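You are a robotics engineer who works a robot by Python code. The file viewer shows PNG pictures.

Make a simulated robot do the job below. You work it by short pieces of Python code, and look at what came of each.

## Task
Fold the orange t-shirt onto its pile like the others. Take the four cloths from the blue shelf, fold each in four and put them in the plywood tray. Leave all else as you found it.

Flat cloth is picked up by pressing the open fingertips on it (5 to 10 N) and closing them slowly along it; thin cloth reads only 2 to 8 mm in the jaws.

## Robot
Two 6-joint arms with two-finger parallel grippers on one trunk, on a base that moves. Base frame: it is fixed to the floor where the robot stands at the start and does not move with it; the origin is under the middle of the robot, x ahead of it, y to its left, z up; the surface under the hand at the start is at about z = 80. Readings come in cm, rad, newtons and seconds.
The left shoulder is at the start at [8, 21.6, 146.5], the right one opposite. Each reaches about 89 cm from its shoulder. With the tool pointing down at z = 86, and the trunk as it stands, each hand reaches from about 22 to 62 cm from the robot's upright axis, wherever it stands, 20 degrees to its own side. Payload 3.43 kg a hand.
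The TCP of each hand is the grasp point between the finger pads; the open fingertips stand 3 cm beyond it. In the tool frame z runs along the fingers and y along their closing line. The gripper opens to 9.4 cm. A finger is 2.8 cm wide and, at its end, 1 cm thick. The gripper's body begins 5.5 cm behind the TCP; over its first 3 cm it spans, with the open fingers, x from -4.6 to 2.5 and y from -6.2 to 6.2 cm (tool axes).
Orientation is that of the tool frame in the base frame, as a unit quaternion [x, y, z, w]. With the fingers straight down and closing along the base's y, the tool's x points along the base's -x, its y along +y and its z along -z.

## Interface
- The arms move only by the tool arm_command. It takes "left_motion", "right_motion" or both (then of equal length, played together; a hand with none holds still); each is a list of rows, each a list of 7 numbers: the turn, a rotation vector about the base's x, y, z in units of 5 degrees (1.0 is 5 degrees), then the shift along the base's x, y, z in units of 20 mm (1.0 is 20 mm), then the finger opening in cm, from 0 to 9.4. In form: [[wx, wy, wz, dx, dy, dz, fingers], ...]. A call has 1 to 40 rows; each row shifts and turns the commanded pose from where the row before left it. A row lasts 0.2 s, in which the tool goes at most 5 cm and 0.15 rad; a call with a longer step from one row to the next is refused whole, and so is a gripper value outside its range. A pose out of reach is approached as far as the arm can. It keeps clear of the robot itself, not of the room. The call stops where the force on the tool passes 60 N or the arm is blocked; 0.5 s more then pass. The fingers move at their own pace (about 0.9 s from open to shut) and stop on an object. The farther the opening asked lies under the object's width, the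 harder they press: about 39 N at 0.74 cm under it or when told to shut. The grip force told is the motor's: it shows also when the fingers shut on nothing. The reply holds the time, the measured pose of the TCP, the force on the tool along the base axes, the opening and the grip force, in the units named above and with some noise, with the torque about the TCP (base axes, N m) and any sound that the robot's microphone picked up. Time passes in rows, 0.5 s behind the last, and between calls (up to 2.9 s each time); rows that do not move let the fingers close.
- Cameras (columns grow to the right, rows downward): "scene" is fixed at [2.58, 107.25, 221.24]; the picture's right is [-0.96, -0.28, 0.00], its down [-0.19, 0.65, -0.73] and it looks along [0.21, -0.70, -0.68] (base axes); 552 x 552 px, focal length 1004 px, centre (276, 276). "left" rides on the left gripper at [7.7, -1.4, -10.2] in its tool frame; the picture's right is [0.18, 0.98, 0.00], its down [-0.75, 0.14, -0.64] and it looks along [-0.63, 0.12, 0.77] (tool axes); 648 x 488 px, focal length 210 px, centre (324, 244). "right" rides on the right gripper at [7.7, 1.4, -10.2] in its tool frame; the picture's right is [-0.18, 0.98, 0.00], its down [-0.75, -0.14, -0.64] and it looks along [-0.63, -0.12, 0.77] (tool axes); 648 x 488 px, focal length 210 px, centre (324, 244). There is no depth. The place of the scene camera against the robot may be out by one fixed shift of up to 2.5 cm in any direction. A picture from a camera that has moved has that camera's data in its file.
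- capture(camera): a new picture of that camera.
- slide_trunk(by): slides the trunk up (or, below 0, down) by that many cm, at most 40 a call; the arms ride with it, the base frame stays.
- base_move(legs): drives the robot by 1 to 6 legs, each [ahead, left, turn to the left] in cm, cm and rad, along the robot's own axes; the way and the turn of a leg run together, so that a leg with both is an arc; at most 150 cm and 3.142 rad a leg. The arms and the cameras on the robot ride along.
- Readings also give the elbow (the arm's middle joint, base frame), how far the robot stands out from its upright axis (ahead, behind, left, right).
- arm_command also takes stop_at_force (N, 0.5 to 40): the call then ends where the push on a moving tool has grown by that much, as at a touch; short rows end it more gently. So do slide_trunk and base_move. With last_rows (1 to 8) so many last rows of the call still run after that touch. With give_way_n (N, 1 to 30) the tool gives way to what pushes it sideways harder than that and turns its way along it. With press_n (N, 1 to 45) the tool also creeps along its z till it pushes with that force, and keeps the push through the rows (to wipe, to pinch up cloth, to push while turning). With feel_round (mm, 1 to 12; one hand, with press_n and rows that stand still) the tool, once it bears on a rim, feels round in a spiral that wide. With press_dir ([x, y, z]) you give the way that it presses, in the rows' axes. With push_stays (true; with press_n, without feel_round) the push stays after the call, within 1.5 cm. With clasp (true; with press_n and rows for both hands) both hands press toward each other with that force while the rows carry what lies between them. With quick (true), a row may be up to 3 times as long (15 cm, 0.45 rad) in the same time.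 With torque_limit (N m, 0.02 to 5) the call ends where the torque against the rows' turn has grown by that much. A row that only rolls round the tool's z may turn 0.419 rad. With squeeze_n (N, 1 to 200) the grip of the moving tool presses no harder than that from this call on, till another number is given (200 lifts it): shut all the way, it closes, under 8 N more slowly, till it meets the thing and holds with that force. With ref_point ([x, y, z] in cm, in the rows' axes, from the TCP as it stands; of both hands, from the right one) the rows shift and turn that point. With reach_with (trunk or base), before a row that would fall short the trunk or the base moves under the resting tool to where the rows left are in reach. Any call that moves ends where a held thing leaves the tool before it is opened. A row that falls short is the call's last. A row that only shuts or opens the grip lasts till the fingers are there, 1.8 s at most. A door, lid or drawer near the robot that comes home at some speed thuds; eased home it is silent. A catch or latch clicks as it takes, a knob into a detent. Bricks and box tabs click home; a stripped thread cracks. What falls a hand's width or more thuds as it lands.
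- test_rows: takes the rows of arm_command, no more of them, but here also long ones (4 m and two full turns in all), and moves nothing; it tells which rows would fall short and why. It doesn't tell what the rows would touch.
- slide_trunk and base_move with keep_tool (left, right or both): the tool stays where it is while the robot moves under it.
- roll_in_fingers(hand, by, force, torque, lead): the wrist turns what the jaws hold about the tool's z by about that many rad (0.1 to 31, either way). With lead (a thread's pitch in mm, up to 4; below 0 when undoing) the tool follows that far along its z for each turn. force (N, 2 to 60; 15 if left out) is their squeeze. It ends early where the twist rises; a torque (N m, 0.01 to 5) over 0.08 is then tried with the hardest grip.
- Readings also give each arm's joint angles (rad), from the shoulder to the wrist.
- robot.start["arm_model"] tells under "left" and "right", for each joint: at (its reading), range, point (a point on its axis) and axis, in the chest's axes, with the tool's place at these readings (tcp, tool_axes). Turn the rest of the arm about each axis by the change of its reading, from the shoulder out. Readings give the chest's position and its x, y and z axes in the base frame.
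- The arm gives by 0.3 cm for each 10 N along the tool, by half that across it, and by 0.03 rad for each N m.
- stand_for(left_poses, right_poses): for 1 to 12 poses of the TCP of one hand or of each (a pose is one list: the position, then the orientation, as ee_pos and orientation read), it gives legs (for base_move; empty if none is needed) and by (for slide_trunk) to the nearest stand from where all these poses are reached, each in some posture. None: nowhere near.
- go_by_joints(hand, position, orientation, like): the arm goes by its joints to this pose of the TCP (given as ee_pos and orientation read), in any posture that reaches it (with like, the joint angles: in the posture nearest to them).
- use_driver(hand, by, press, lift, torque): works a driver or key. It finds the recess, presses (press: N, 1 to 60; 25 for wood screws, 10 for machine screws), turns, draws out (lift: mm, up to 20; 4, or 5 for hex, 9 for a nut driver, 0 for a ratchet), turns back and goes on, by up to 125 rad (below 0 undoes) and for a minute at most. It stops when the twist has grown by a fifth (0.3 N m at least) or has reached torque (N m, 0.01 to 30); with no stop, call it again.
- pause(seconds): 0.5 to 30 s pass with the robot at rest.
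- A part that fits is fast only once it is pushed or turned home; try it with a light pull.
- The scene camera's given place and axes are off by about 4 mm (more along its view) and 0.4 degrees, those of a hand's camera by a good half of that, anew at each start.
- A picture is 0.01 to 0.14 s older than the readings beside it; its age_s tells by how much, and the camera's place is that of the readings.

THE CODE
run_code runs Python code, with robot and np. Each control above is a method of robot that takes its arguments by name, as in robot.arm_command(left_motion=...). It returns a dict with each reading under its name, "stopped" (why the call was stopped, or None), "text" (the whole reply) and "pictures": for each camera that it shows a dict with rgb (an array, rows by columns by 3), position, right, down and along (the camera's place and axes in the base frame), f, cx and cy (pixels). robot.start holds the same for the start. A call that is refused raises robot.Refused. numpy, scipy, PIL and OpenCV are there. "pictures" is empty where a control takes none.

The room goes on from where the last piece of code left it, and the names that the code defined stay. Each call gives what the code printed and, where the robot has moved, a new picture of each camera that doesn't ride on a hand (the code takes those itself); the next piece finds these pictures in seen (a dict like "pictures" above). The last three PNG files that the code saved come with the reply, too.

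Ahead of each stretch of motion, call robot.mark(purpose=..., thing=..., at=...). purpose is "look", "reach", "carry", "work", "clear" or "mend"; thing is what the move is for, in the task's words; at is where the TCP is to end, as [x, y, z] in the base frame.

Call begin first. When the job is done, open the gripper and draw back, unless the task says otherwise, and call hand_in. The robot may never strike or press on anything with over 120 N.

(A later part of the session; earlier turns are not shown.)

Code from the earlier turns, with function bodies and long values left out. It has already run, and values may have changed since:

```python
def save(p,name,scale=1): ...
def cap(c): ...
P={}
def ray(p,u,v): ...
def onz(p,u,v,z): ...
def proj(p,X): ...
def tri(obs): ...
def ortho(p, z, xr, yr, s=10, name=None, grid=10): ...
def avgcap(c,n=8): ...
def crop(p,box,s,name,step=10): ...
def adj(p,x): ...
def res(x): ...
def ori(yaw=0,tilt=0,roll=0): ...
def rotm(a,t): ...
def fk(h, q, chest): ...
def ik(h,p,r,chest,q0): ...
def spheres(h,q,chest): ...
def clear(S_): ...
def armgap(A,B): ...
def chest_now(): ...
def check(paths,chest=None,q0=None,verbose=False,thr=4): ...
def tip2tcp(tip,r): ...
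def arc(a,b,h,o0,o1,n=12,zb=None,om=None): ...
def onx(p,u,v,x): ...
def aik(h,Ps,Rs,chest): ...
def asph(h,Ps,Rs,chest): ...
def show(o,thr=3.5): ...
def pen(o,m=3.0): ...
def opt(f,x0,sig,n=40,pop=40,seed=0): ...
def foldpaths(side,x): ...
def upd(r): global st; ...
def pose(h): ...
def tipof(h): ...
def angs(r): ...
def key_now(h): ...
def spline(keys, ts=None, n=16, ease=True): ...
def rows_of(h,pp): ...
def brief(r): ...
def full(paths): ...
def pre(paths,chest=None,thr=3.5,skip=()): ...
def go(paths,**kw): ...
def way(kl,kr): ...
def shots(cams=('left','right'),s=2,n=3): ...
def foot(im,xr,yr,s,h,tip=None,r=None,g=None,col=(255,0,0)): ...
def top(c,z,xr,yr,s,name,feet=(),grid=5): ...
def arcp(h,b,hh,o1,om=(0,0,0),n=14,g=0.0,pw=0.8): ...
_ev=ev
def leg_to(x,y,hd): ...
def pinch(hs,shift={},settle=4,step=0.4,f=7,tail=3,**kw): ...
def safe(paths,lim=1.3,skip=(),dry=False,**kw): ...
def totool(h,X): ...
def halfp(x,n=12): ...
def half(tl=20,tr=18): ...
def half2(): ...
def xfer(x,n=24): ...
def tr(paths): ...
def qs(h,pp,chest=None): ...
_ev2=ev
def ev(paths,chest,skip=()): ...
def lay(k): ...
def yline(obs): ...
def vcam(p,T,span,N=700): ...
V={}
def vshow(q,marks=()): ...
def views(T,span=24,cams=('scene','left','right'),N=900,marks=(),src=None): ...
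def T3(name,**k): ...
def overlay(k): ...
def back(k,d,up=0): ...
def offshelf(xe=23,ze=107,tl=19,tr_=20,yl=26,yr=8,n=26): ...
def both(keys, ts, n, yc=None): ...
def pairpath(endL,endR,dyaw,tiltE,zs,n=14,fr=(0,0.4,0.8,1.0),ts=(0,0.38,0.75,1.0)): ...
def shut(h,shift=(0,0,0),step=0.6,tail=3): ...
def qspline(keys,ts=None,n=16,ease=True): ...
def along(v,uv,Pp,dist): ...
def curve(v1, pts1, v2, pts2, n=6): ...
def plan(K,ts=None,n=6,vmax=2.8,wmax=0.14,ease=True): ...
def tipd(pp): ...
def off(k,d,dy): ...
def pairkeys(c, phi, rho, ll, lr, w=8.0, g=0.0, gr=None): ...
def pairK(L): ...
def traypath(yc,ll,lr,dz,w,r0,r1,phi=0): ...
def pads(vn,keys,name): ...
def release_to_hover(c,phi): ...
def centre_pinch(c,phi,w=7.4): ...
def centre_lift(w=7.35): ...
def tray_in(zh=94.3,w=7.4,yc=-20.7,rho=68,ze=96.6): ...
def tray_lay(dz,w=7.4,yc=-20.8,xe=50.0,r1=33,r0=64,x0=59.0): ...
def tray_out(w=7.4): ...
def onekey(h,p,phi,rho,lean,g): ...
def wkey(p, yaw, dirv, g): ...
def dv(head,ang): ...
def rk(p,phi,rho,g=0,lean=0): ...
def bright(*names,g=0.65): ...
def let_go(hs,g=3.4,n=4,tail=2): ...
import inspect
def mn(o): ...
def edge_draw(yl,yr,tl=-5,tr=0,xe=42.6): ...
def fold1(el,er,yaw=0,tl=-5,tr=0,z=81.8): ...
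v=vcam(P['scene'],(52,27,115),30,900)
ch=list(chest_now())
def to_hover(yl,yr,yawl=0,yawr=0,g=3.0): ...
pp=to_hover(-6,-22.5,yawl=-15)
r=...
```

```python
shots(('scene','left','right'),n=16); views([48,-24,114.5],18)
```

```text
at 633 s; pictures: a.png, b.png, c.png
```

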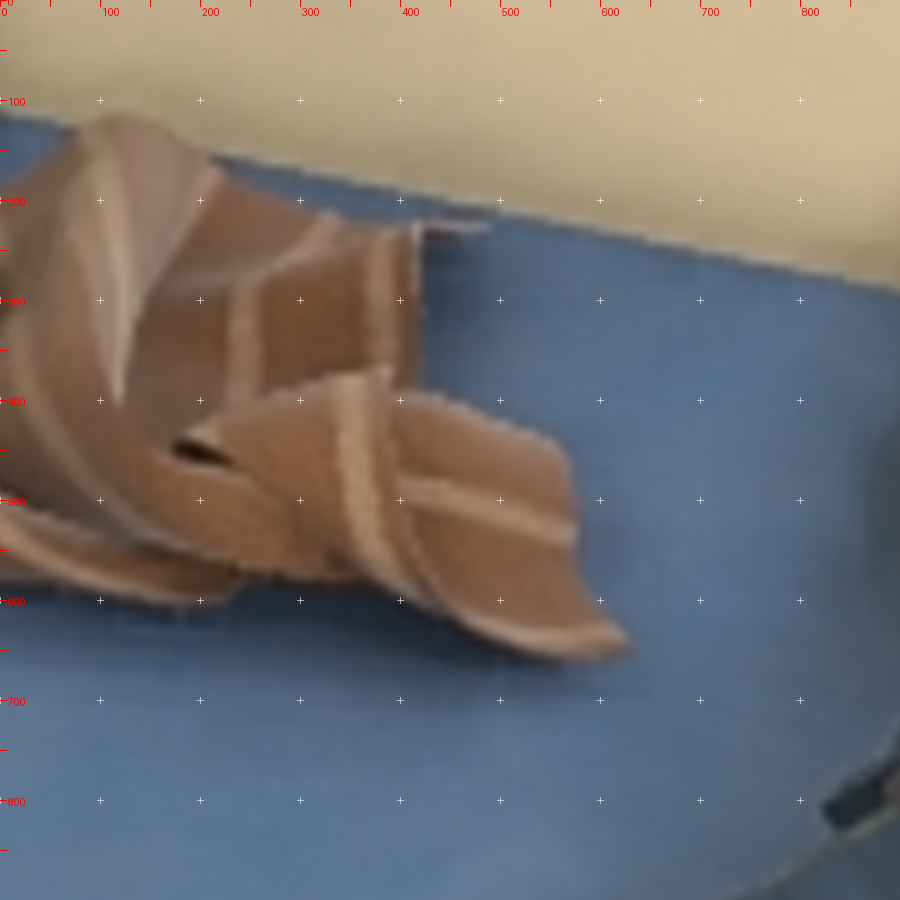

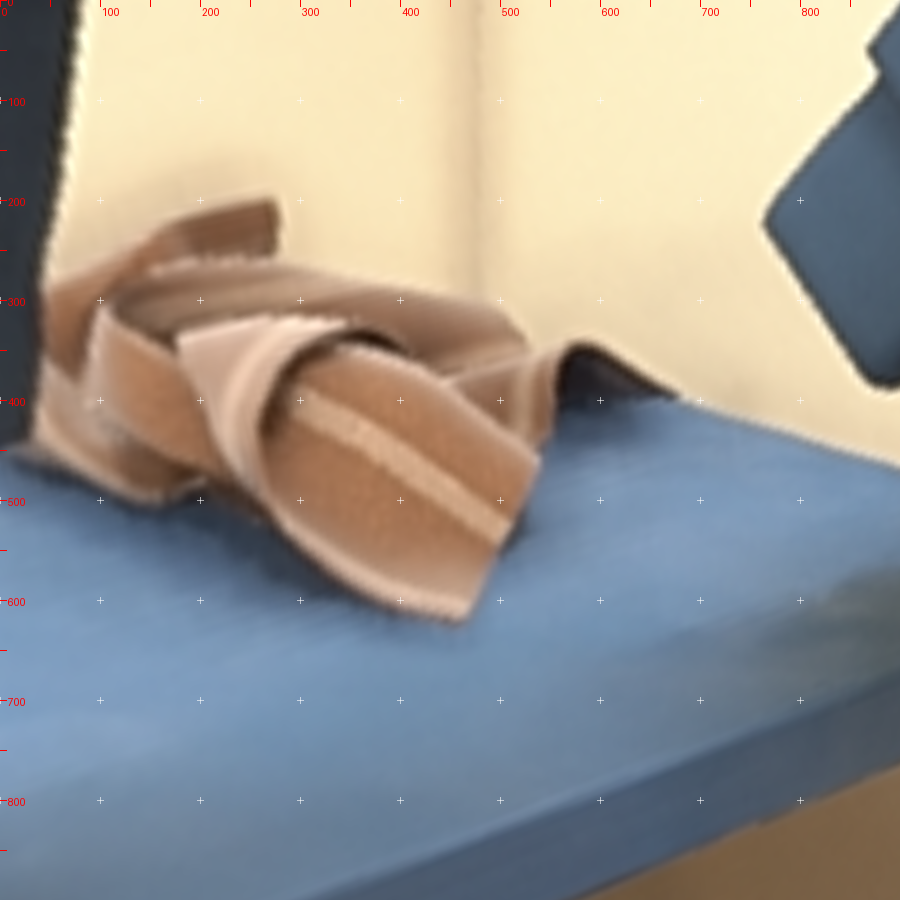

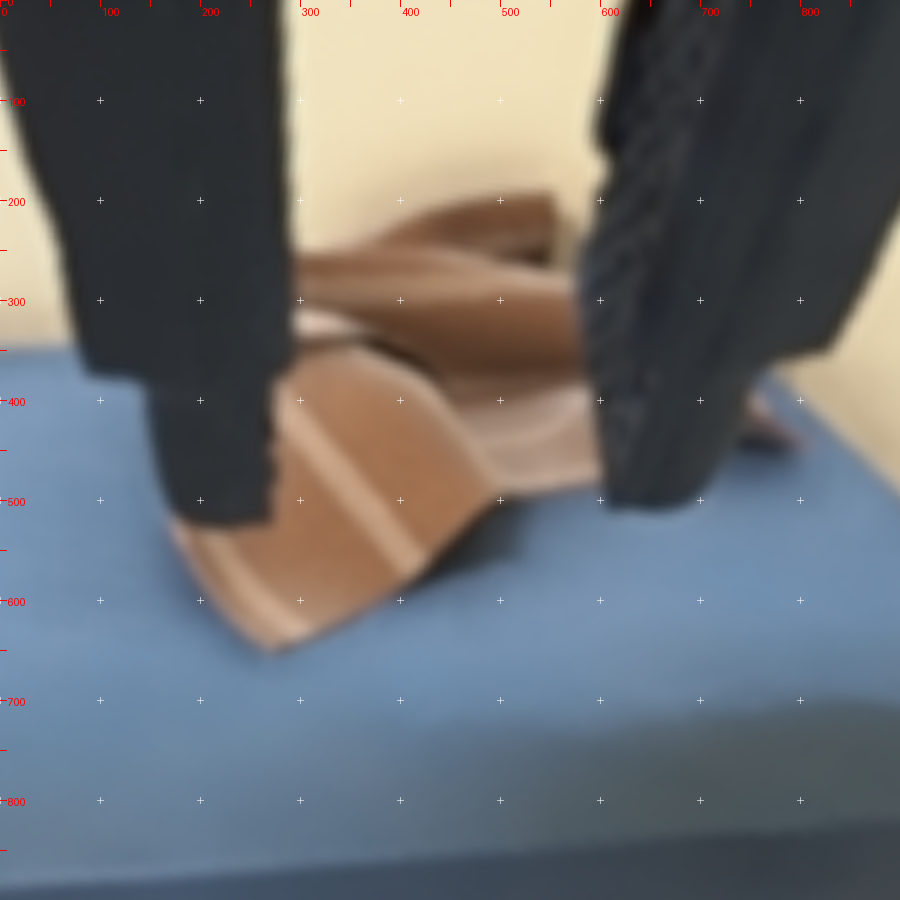

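```python
F=T3('F',s=(632,652),l=(467,622),r=(265,652))
T3('crest',s=(562,448),l=(541,462),r=(500,497))
T3('stripe end',s=(573,533),l=(505,535),r=(420,572))
T3('S',s=(490,228),l=(680,397),r=(808,445))
print('par hem'); curve(V['l'],[(467,622),(400,612),(330,578),(275,520),(262,440),(290,375),(345,335),(400,350)],V['s'],[(632,652),(550,660),(480,638),(425,590),(395,520),(388,440),(390,370)],n=9)
print('stripe'); curve(V['l'],[(505,535),(400,462),(295,400)],V['s'],[(573,533),(490,508),(395,488)],n=4)
print('front hem on shelf',[onz(V['r'],*uv,113.2).round(1) for uv in [(500,497),(600,483),(520,555),(430,575)]])
top('scene',113.5,(38,64),(-35,-9),34,'a.png')
```

```text
F [ 42.89 -20.44 113.18] [[6.2, 5.4], [-6.0, 9.1], [7.9, -15.7]]
crest [ 45.89 -24.7  114.5 ] [[-0.8, 2.3], [3.4, 7.0], [-0.2, -9.5]]
stripe end [ 45.12 -23.19 113.52] [[1.0, 7.4], [2.3, 8.5], [3.4, -16.0]]
S [ 49.91 -32.2  113.79] [[-0.7, 6.8], [0.8, 3.4], [3.7, -9.0]]
par hem
   [467. 622.] [418. 573.] [ 49.16 -25.33 110.11] 1.6
   [405. 613.] [586. 656.] [ 43.8  -19.93 113.35] 0.7
   [348. 587.] [557. 659.] [ 44.08 -18.95 113.95] 0.4
   [301. 547.] [467. 627.] [ 46.04 -19.25 114.04] 0.2
   [271. 495.] [621. 653.] [ 41.95 -16.25 116.67] 0.5
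   [265. 433.] [402. 535.] [ 47.46 -19.44 115.78] 1.9
   [290. 376.] [391. 474.] [ 47.95 -20.28 116.61] 0.9
   [340. 338.] [389. 410.] [ 48.49 -21.74 116.99] 2.1
   [400. 350.] [390. 376.] [ 49.11 -23.57 116.39] 0.9
stripe
   [505. 535.] [557. 528.] [ 45.56 -23.49 113.5 ] 0.0
   [437. 487.] [497. 510.] [ 46.53 -22.59 114.37] 0.0
   [367. 442.] [447. 499.] [ 47.19 -21.46 115.3 ] 0.0
   [295. 400.] [395. 488.] [ 47.92 -20.37 116.16] 2.2
front hem on shelf [array([ 48.6, -25.1, 113.2]), array([ 49.1, -27.3, 113.2]), array([ 45.7, -25.1, 113.2]), array([ 45. , -23.3, 113.2])]
at 633 s; pictures: a.png
```

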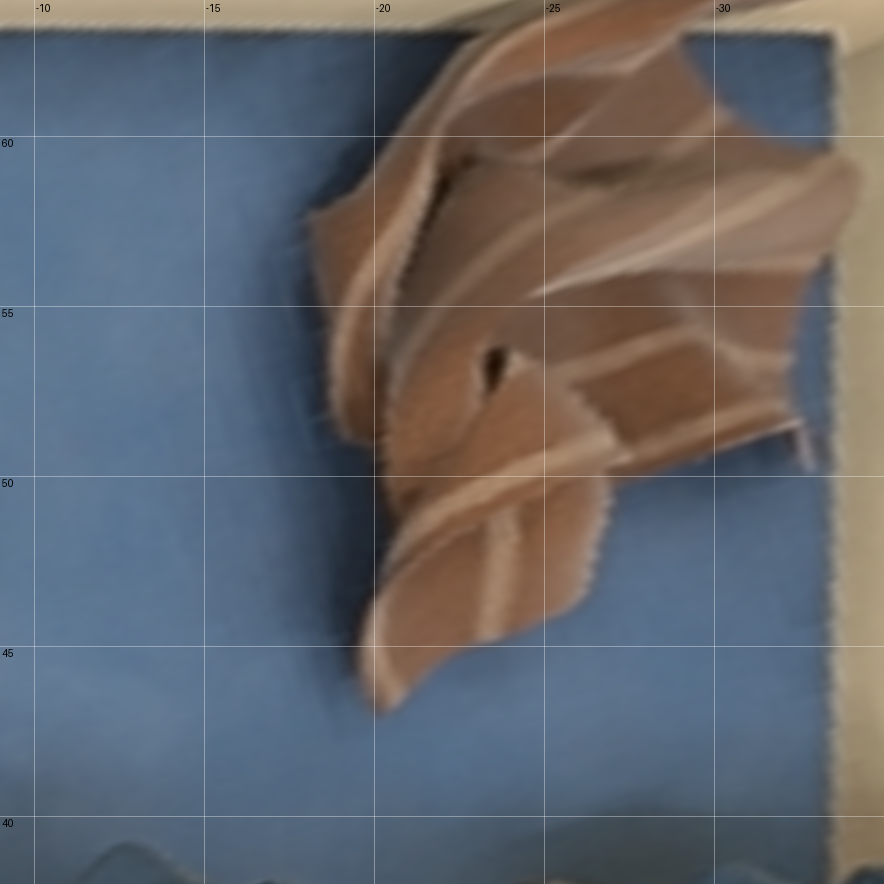

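```python
ch=chest_now()
for h in ('right','left'):
  for tilt in (0,8,15,25):
    k=[45.4,-20.9,113.2,22,tilt,0,3.5]
    pp={h:qspline([key_now(h),k],None,8)}
    q,mg,reach=qs(h,pp[h],ch)[:3]
    print(h,tilt,q[-1].round(2),np.round(reach[-1],1))
```

```text
right 0 [ 0.13  0.62  0.    1.52  0.   -2.14 -0.51] 13.9
right 8 [ 0.16  0.55  0.    1.64  0.08 -2.07 -0.5 ] 16.6
right 15 [ 0.19  0.48  0.    1.74  0.16 -1.99 -0.5 ] 18.7
right 25 [ 0.24  0.39  0.    1.84  0.26 -1.86 -0.5 ] 21.3
left 0 [-0.76  1.29 -0.    0.22  0.   -1.5   1.15] -5.2
left 8 [-0.8   1.28 -0.    0.22 -0.13 -1.45  1.2 ] -4.0
left 15 [-0.84  1.27 -0.    0.22 -0.25 -1.4   1.26] -3.1
left 25 [-0.89  1.25 -0.    0.22 -0.43 -1.35  1.35] -2.3
at 633 s; pictures: none, as the robot has not moved
```

```python
kr=key_now('right')
pp=plan({'right':[kr,[41,-21.8,119.8,16,31,0,3.4],[45.0,-21.2,117.8,30,21,0,3.6]]},None,n=6)
robot.mark(purpose='reach',thing='brown cloth',at=[44.7,-21.5,116.2])
r=safe(pp,lim=1.0,skip=('table',))
if r:
    shots(('scene','left','right'),n=10); views([45.5,-21.5,114],11); top('right',113.4,(40,52),(-28,-16),72,'a.png',grid=1)
```

```text
{'r:joint': (-1.0, 6, 'j6'), 'l:in:joint': (2.8, 0, 'j1')}
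   right rows 6 max step 2.5 0.139
right hand would fall short: row 4, 5 (row 4: joint 5 at its end (1 is at the shoulder); short by 1.0 cm and 0.07 rad; no clear posture reaches the last pose from here; it does with the base -7.1 cm ahead and 7.1 to the left; it does with the tool turned by [-0.209, -0.122, -0.087] rad about the base axes; with reach_with the robot looks for a place from which the rows are in reach)
NOT RUN {'r:joint': (np.float64(-1.0324195031941308), np.int64(6), 'j6'), 'test': 1}
at 633 s; pictures: scene
```

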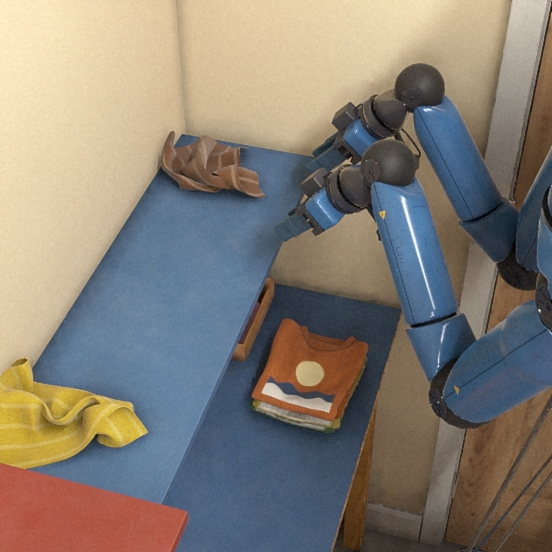

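```python
kr=key_now('right')
pp=plan({'right':[kr,[40,-22.4,119,16,36,0,3.4],[44.0,-21.8,116.6,30,27,0,3.6]]},None,n=6)
r=safe(pp,lim=0.8,skip=('table',))
if r:
    shots(('scene','left','right'),n=10); views([45.5,-21.5,114],11); top('right',113.4,(40,52),(-28,-16),72,'a.png',grid=1)
```

```text
{'r:joint': (0.8, 6, 'j6'), 'l:in:joint': (2.8, 0, 'j1')}
   right rows 6 max step 2.2 0.125
t 635.2 stopped: None chest [-15.02   7.55 150.06  -0.  ]
  left tip [ 35.    -6.01 120.23] ang [-15.2  42.3   0.5] F [-0.8, -0.4, 0.9] gap 3.06 grip 0.1
  right tip [ 43.97 -21.74 116.64] ang [30.1 26.8 -0.1] F [0.6, -2.6, -2.1] gap 3.66 grip 0.0
  >> right joints allow a turn about the tool's z of: [3.491, -2.269]
at 635 s; pictures: scene, b.png, c.png, a.png
```

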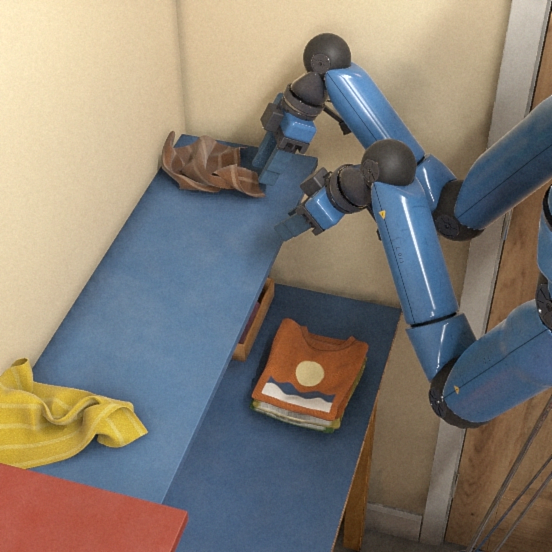

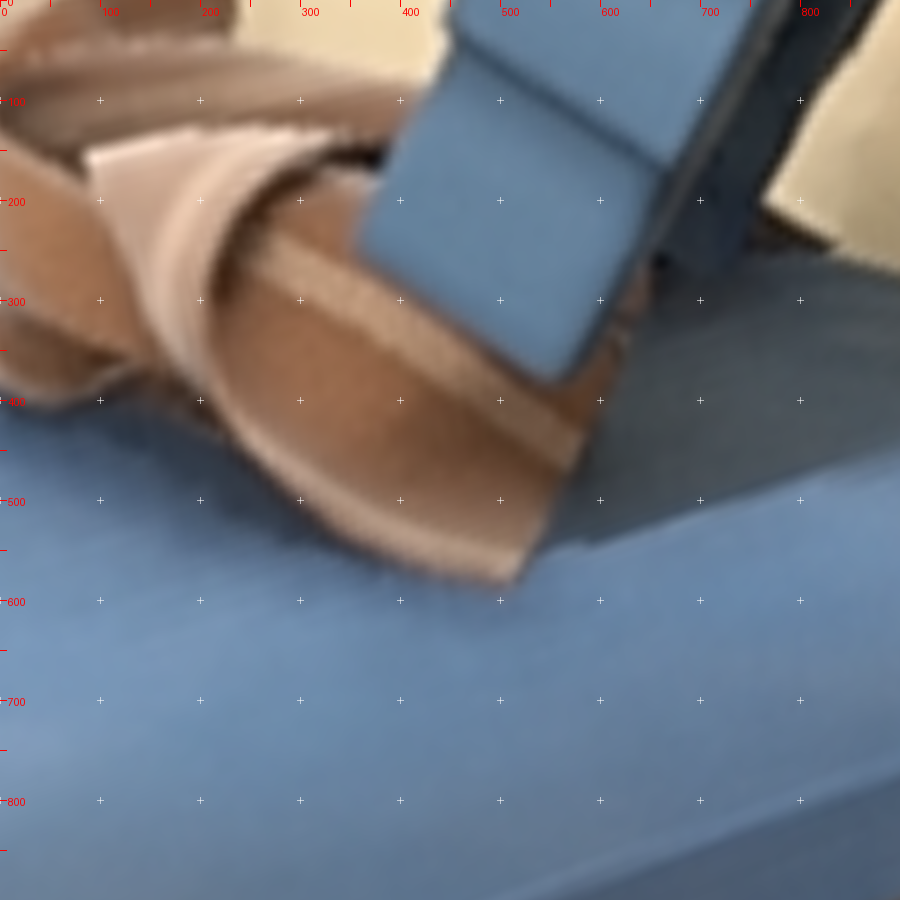

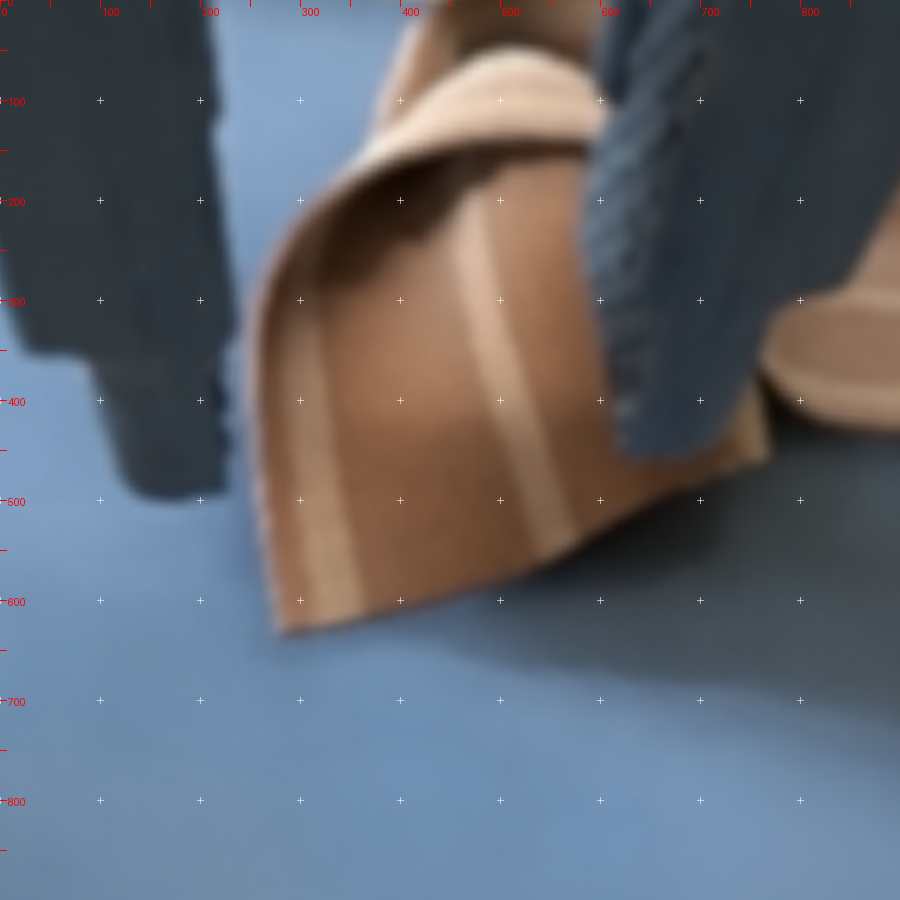

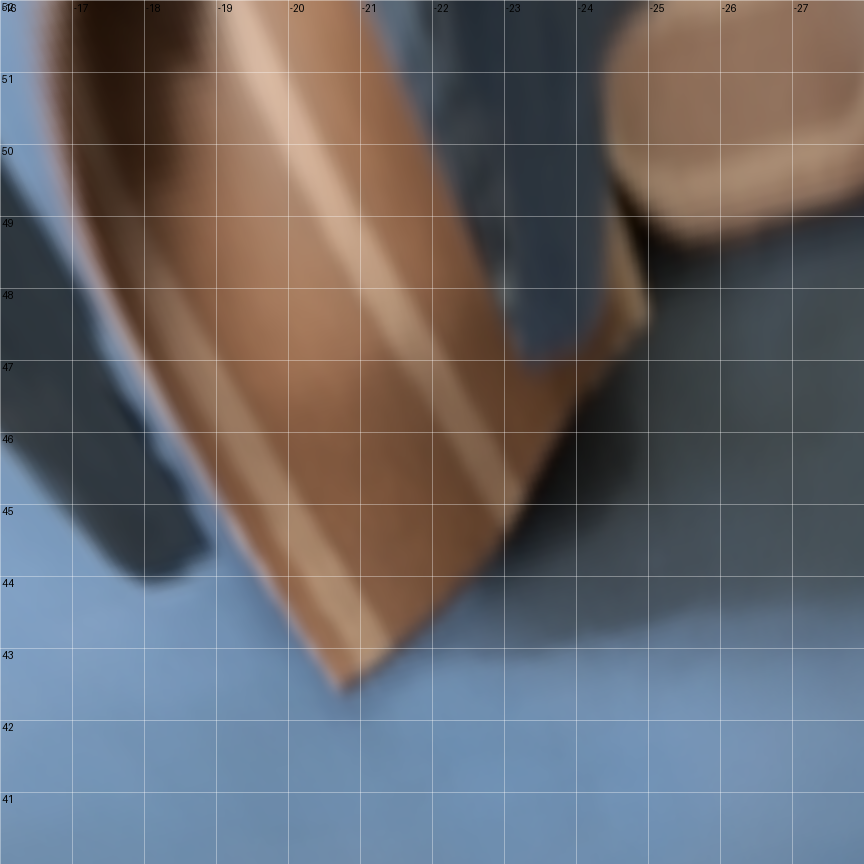

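```python
F=T3('F',l=(512,588),r=(277,637))
T3('stripe end',l=(578,452),r=(558,553))
print('hem'); curve(V['l'],[(512,588),(430,575),(350,545),(280,495),(225,425),(205,350),(210,280)],V['r'],[(277,637),(262,530),(252,430),(252,330),(275,250),(330,190),(400,160)],n=8)
print('stripe2'); curve(V['l'],[(578,452),(470,380),(370,310),(250,250)],V['r'],[(558,553),(520,430),(485,310),(468,200)],n=5)
```

```text
F [ 42.72 -20.49 113.21] [[9.0, 11.4], [-0.8, -14.5]]
stripe end [ 44.83 -23.12 113.67] [[9.5, 12.8], [-1.3, -16.9]]
hem
   [512. 588.] [273. 609.] [ 42.79 -20.43 113.34] 1.3
   [443. 577.] [266. 561.] [ 43.5  -19.97 113.34] 2.0
   [376. 555.] [260. 506.] [ 44.2  -19.53 113.5 ] 0.2
   [316. 521.] [254. 451.] [ 44.85 -19.13 113.8 ] 2.5
   [264. 474.] [252. 388.] [ 45.46 -18.82 114.25] 1.3
   [223. 418.] [253. 326.] [ 45.99 -18.6  114.84] 2.8
   [205. 350.] [272. 259.] [ 46.49 -18.68 115.54] 0.2
   [210. 280.] [320. 200.] [ 47.06 -19.11 116.18] 1.7
stripe2
   [578. 452.] [547. 518.] [ 44.86 -22.98 113.86] 2.0
   [498. 398.] [520. 429.] [ 45.65 -22.34 114.45] 1.4
   [418. 344.] [494. 341.] [ 46.44 -21.7  115.08] 1.4
   [336. 293.] [476. 255.] [ 47.38 -21.1  115.63] 1.8
   [250. 250.] [468. 200.] [ 48.44 -20.56 115.92] 17.8
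at 635 s; pictures: none, as the robot has not moved
```

```python
kr=key_now('right')
G=[45.3,-20.42,113.95,32,21,1.5,3.35]
pp=plan({'right':[kr,[44.7,-20.85,115.4,31,24,1,3.4],G]},None,n=4)
r=safe(pp,lim=0.5,skip=('table','shelf'))
if r:
    shots(('scene','left','right'),n=6); views([45.3,-20.5,114],11)
```

```text
{'r:joint': (0.6, 2, 'j6'), 'l:in:joint': (2.8, 0, 'j1')}
   right rows 4 max step 1.04 0.035
t 636.4 stopped: None chest [-14.98   7.53 150.06  -0.  ]
  left tip [ 35.04  -6.03 120.22] ang [-15.2  42.2   0.4] F [-0.8, -0.5, 0.9] gap 3.06 grip 0.0
  right tip [ 45.32 -20.45 113.99] ang [32.2 20.9  1.1] F [0.4, -1.2, -2.1] gap 3.36 grip 0.1
  >> right joints allow a turn about the tool's z of: [3.665, -2.269]
at 636 s; pictures: scene, a.png, b.png, c.png
```

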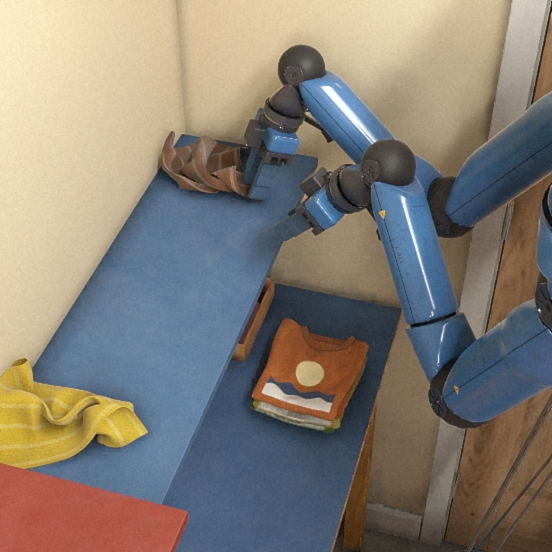

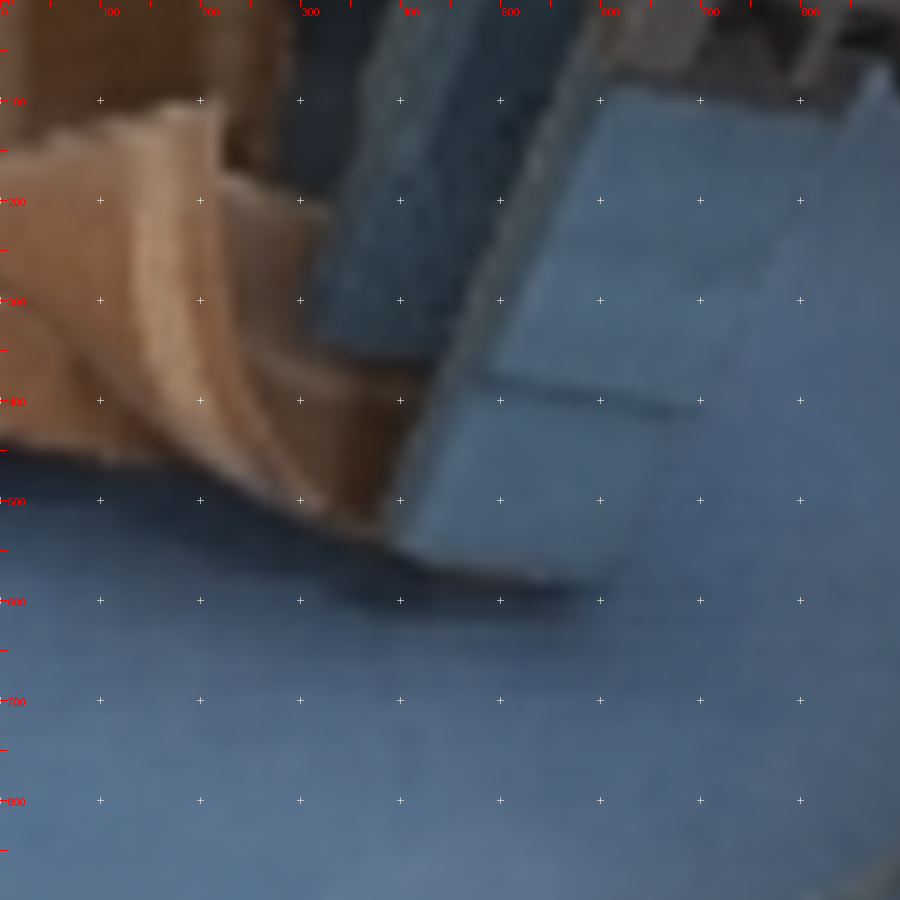

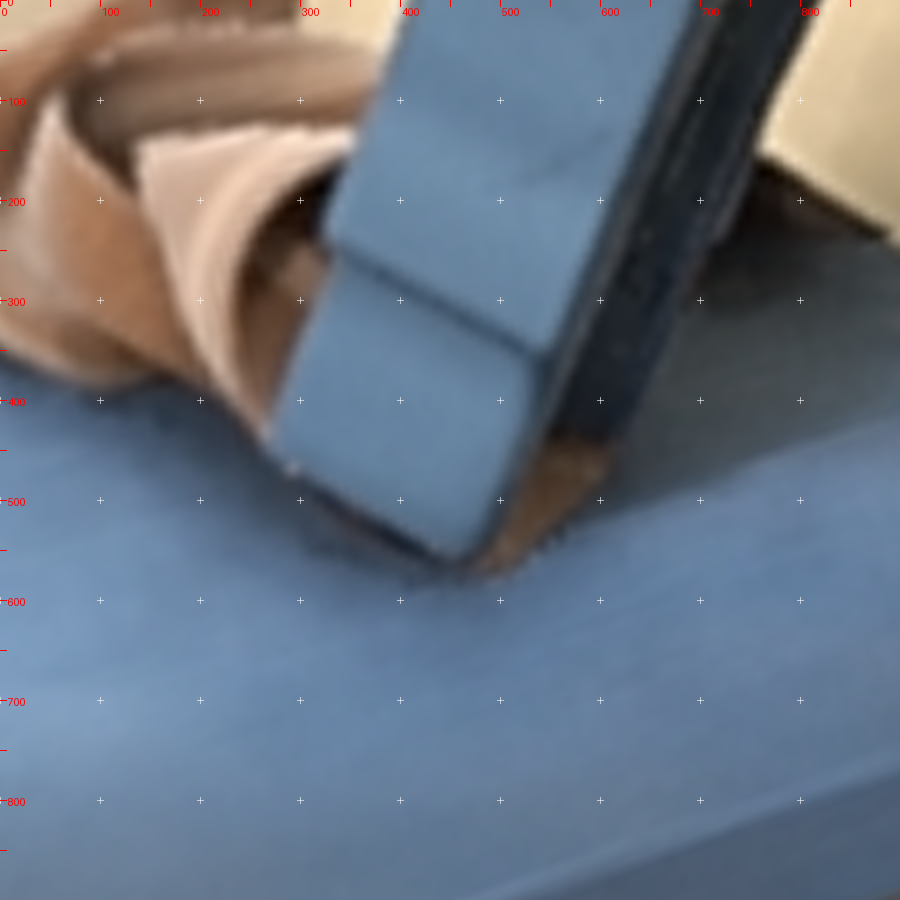

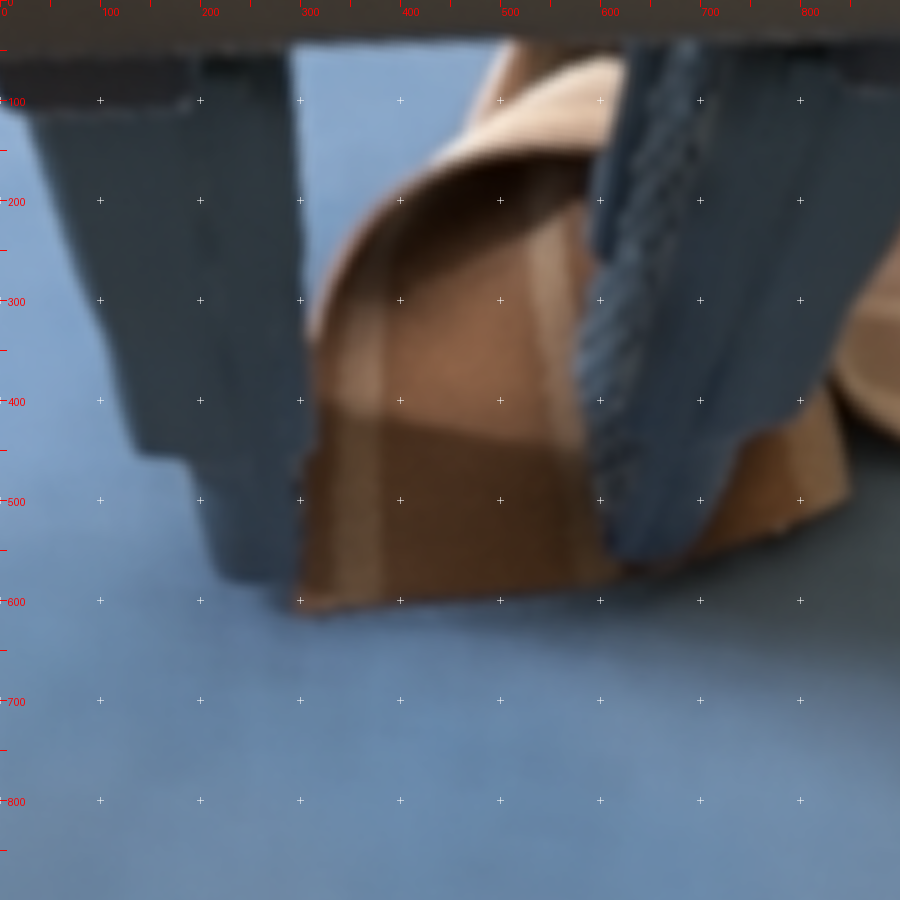

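```python
kr=key_now('right')
u=np.array([np.cos(np.radians(32)),np.sin(np.radians(32)),0]); nrm=np.array([-u[1],u[0],0])
p=np.array([45.32,-20.45,113.75])+0.3*nrm+0.3*u
pp=plan({'right':[kr,[*p,32,18.5,0.8,4.0]]},None,n=3)
robot.mark(purpose='work',thing='brown cloth',at=[44.6,-20.5,116.5])
r=safe(pp,lim=0.3,skip=('table','shelf'))
if r:
    r=pinch(['right'],settle=3,step=0.3,f=7,press_dir=[0,0,-1])
    shots(('scene','left','right'),n=6); views([45.3,-20.3,114],11)
```

```text
{'r:joint': (0.4, 3, 'j6'), 'l:in:joint': (2.8, 0, 'j1')}
   right rows 3 max step 0.24 0.018
t 637.3 stopped: None chest [-14.96   7.57 150.06  -0.  ]
  left tip [ 35.05  -5.99 120.22] ang [-15.2  42.2   0.4] F [-0.8, -0.4, 0.9] gap 3.06 grip 0.1
  right tip [ 45.43 -20.01 113.72] ang [31.9 18.6  0.9] F [0.5, -1.4, -1.4] gap 3.96 grip 0.1
  >> right joints allow a turn about the tool's z of: [3.491, -2.269]
t 643.1 stopped: None chest [-15.08   7.56 150.06  -0.  ]
  left tip [ 34.95  -5.99 120.26] ang [-15.2  42.3   0.5] F [-1.2, -0.3, 0.6] gap 3.06 grip 0.0
  right tip [ 45.41 -20.08 113.59] ang [32.  19.   0.8] F [-0.1, -0.9, 8.4] gap 0.18 grip 39.2
  >> right joints allow a turn about the tool's z of: [3.665, -2.269]
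at 643 s; pictures: scene, a.png, b.png, c.png
```

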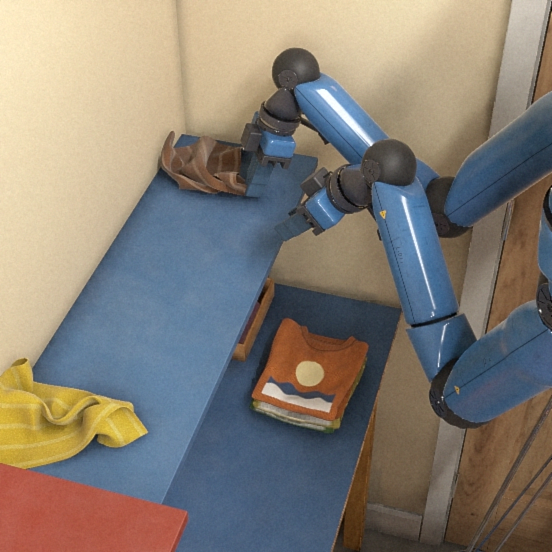

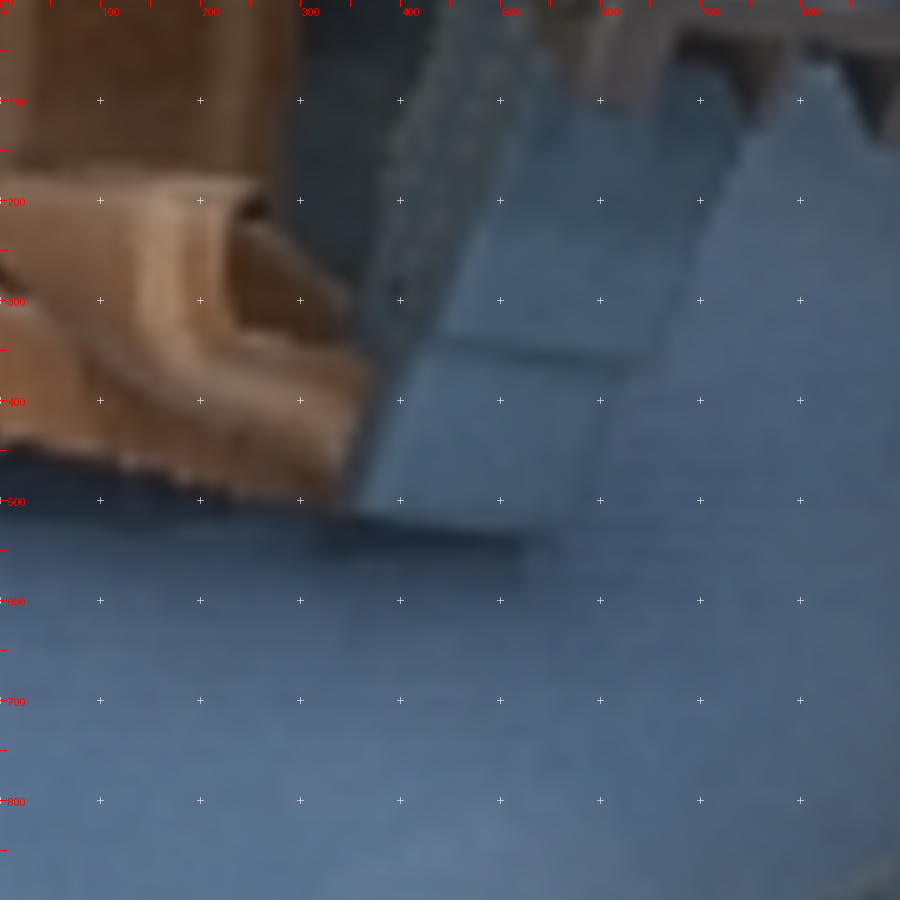

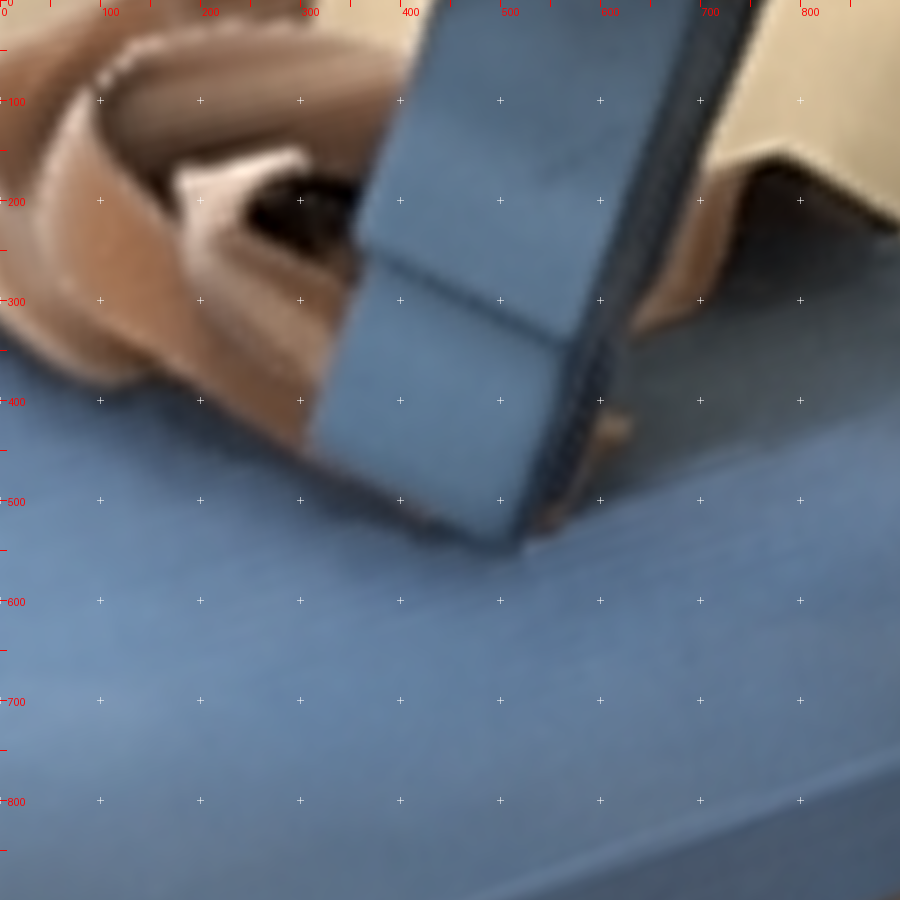

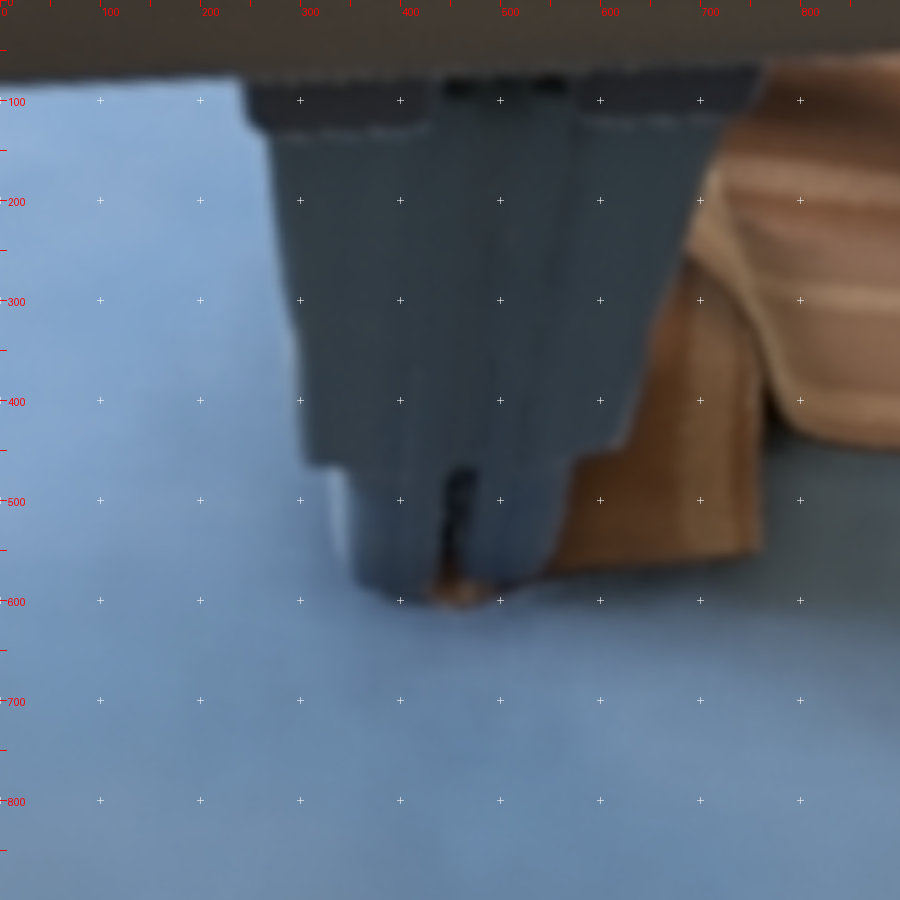

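```python
kl,kr=key_now('left'),key_now('right')
KR=[kr,wkey((44,-17.5,118.5),40,dv(20,33),0),wkey((41.5,-2,122),65,dv(15,42),0),wkey((36,11,122),95,dv(10,43),0),wkey((30.5,14,118.5),112,dv(5,41),0),wkey((30,13.5,113.8),118,dv(0,35),0)]
KL=[kl,[33,3,120.5,-20,44,0,3],[29,20,117,-32,50,0,3],[26,30,108,-42,57,0,3],[24,32,102,-48,63,0,3],[23,31,99,-50,66,0,3]]
pp=plan({'left':KL,'right':KR},[0,1,2.5,3.9,4.9,5.7],n=20,vmax=3.2,wmax=0.14)
print(np.round(KR[-1][3:6]),qs('right',pp['right'],chest_now())[0][-1].round(2),qs('left',pp['left'],chest_now())[0][-1].round(2))
safe(pp,lim=1.0,dry=True,skip=('table',))
```

```text
[114. -16. -32.] [-0.86  0.17 -0.    2.11 -0.47 -1.83 -1.43] [ 0.84 -0.29  0.    1.8   1.14 -1.68 -1.69]
{'l:joint': (0.4, 13, 'j4'), 'r:joint': (0.6, 0, 'j6'), 'l:trunk': (2.3, 18, 'upper'), 'l:in:joint': (2.8, 0, 'j1'), 'r:in:joint': (2.4, 26, 'j1')}
   left rows 30 max step 3.08 0.041
   right rows 30 max step 3.03 0.104
left hand would fall short: row 18, 19, 20, 21, 22, 23, 24, 25, 26, 27, 28, 29, 30 (row 18: the arm would meet the robot's body; short by 2.0 cm and 0.035 rad; the last pose is in reach with the trunk moved by -20.0 cm; with reach_with the robot looks for a place from which the rows are in reach)
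NOT RUN {'test': 1}
at 643 s; pictures: scene
```

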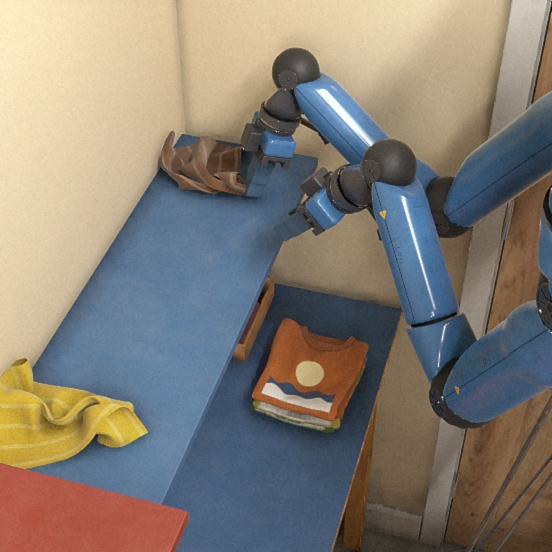

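```python
KL=[kl,[34,3,120,-24,43,0,3],[32,18,115,-48,46,0,3],[29,27,106,-64,54,0,3],[27,29.5,101,-68,62,0,3],[26,29,99,-70,66,0,3]]
pp=plan({'left':KL,'right':KR},[0,1,2.5,3.9,4.9,5.7],n=20,vmax=3.2,wmax=0.14)
print(qs('left',pp['left'],chest_now())[0][-1].round(2))
robot.mark(purpose='carry',thing='brown cloth',at=[28.3,13.5,116.3])
r=safe(pp,lim=1.0,skip=('table',))
if r:
    shots(('scene','left','right'),n=6); views([30,14,99],40); bright('a.png','b.png','c.png',g=0.8)
```

```text
[ 0.66 -0.07  0.    1.6   1.12 -1.84 -1.74]
{'l:joint': (3.4, 28, 'j6'), 'r:joint': (0.6, 0, 'j6'), 'l:in:joint': (2.8, 0, 'j1'), 'r:in:joint': (2.4, 25, 'j1')}
   left rows 29 max step 2.88 0.076
   right rows 29 max step 3.13 0.107
t 649.4 stopped: None chest [-14.99   7.56 150.06  -0.  ]
  left tip [26.1  29.04 98.99] ang [-69.3  65.8  -0.7] F [-1.8, 1.8, 2.0] gap 3.06 grip 0.0
  right tip [ 29.98  13.55 113.29] ang [113.2 -15.7 -31.9] F [0.5, -0.9, -1.9] gap 0.18 grip 39.0
  >> left joints allow a turn about the tool's z of: [1.222, -4.712]
  >> right joints allow a turn about the tool's z of: [4.363, -1.571]
at 650 s; pictures: scene, a.png, b.png, c.png
```

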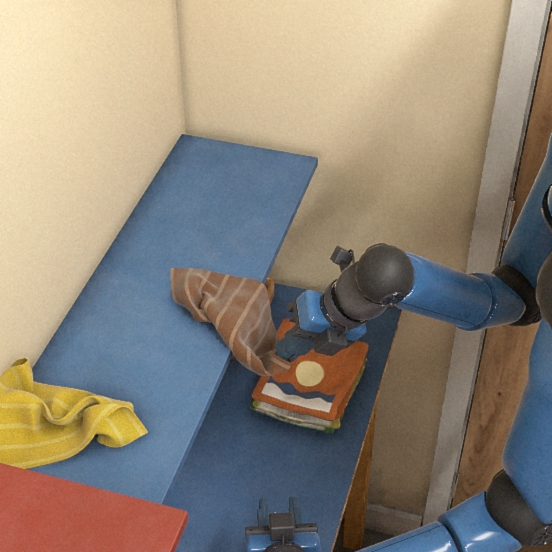

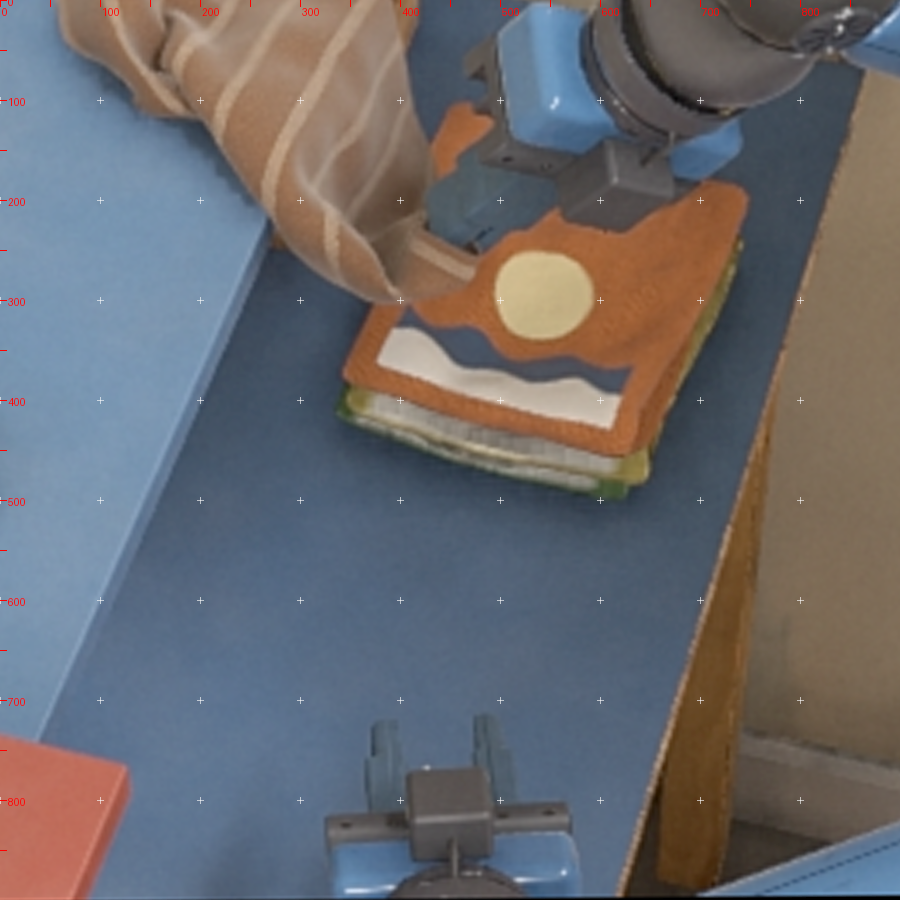

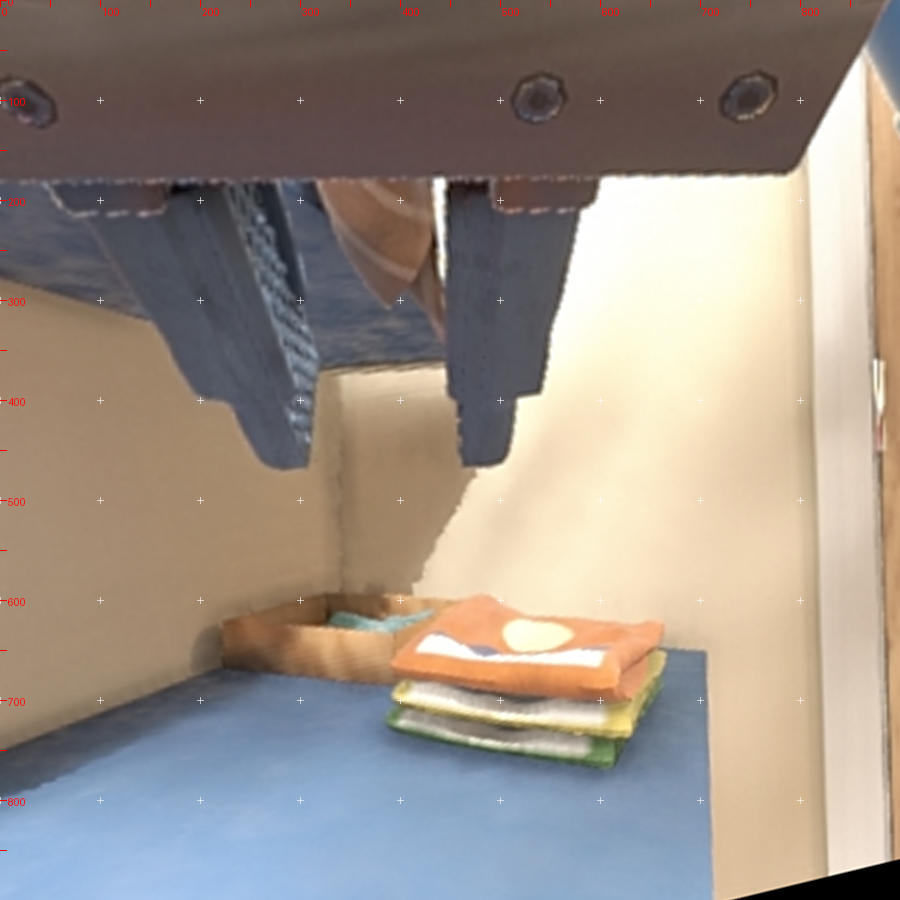

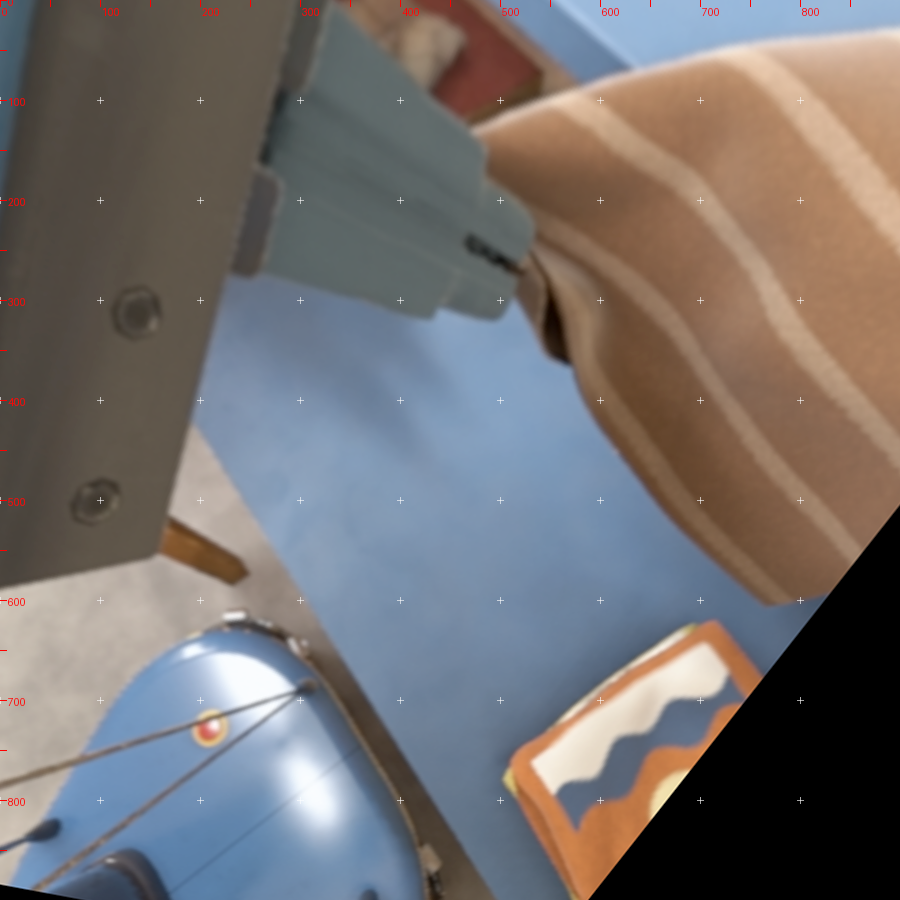

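```python
shots(('scene','left','right'),n=8); views([38,6,112],28,('scene','right')); bright('a.png','b.png',g=0.8)
```

```text
at 650 s; pictures: right.png, a.png, b.png
```

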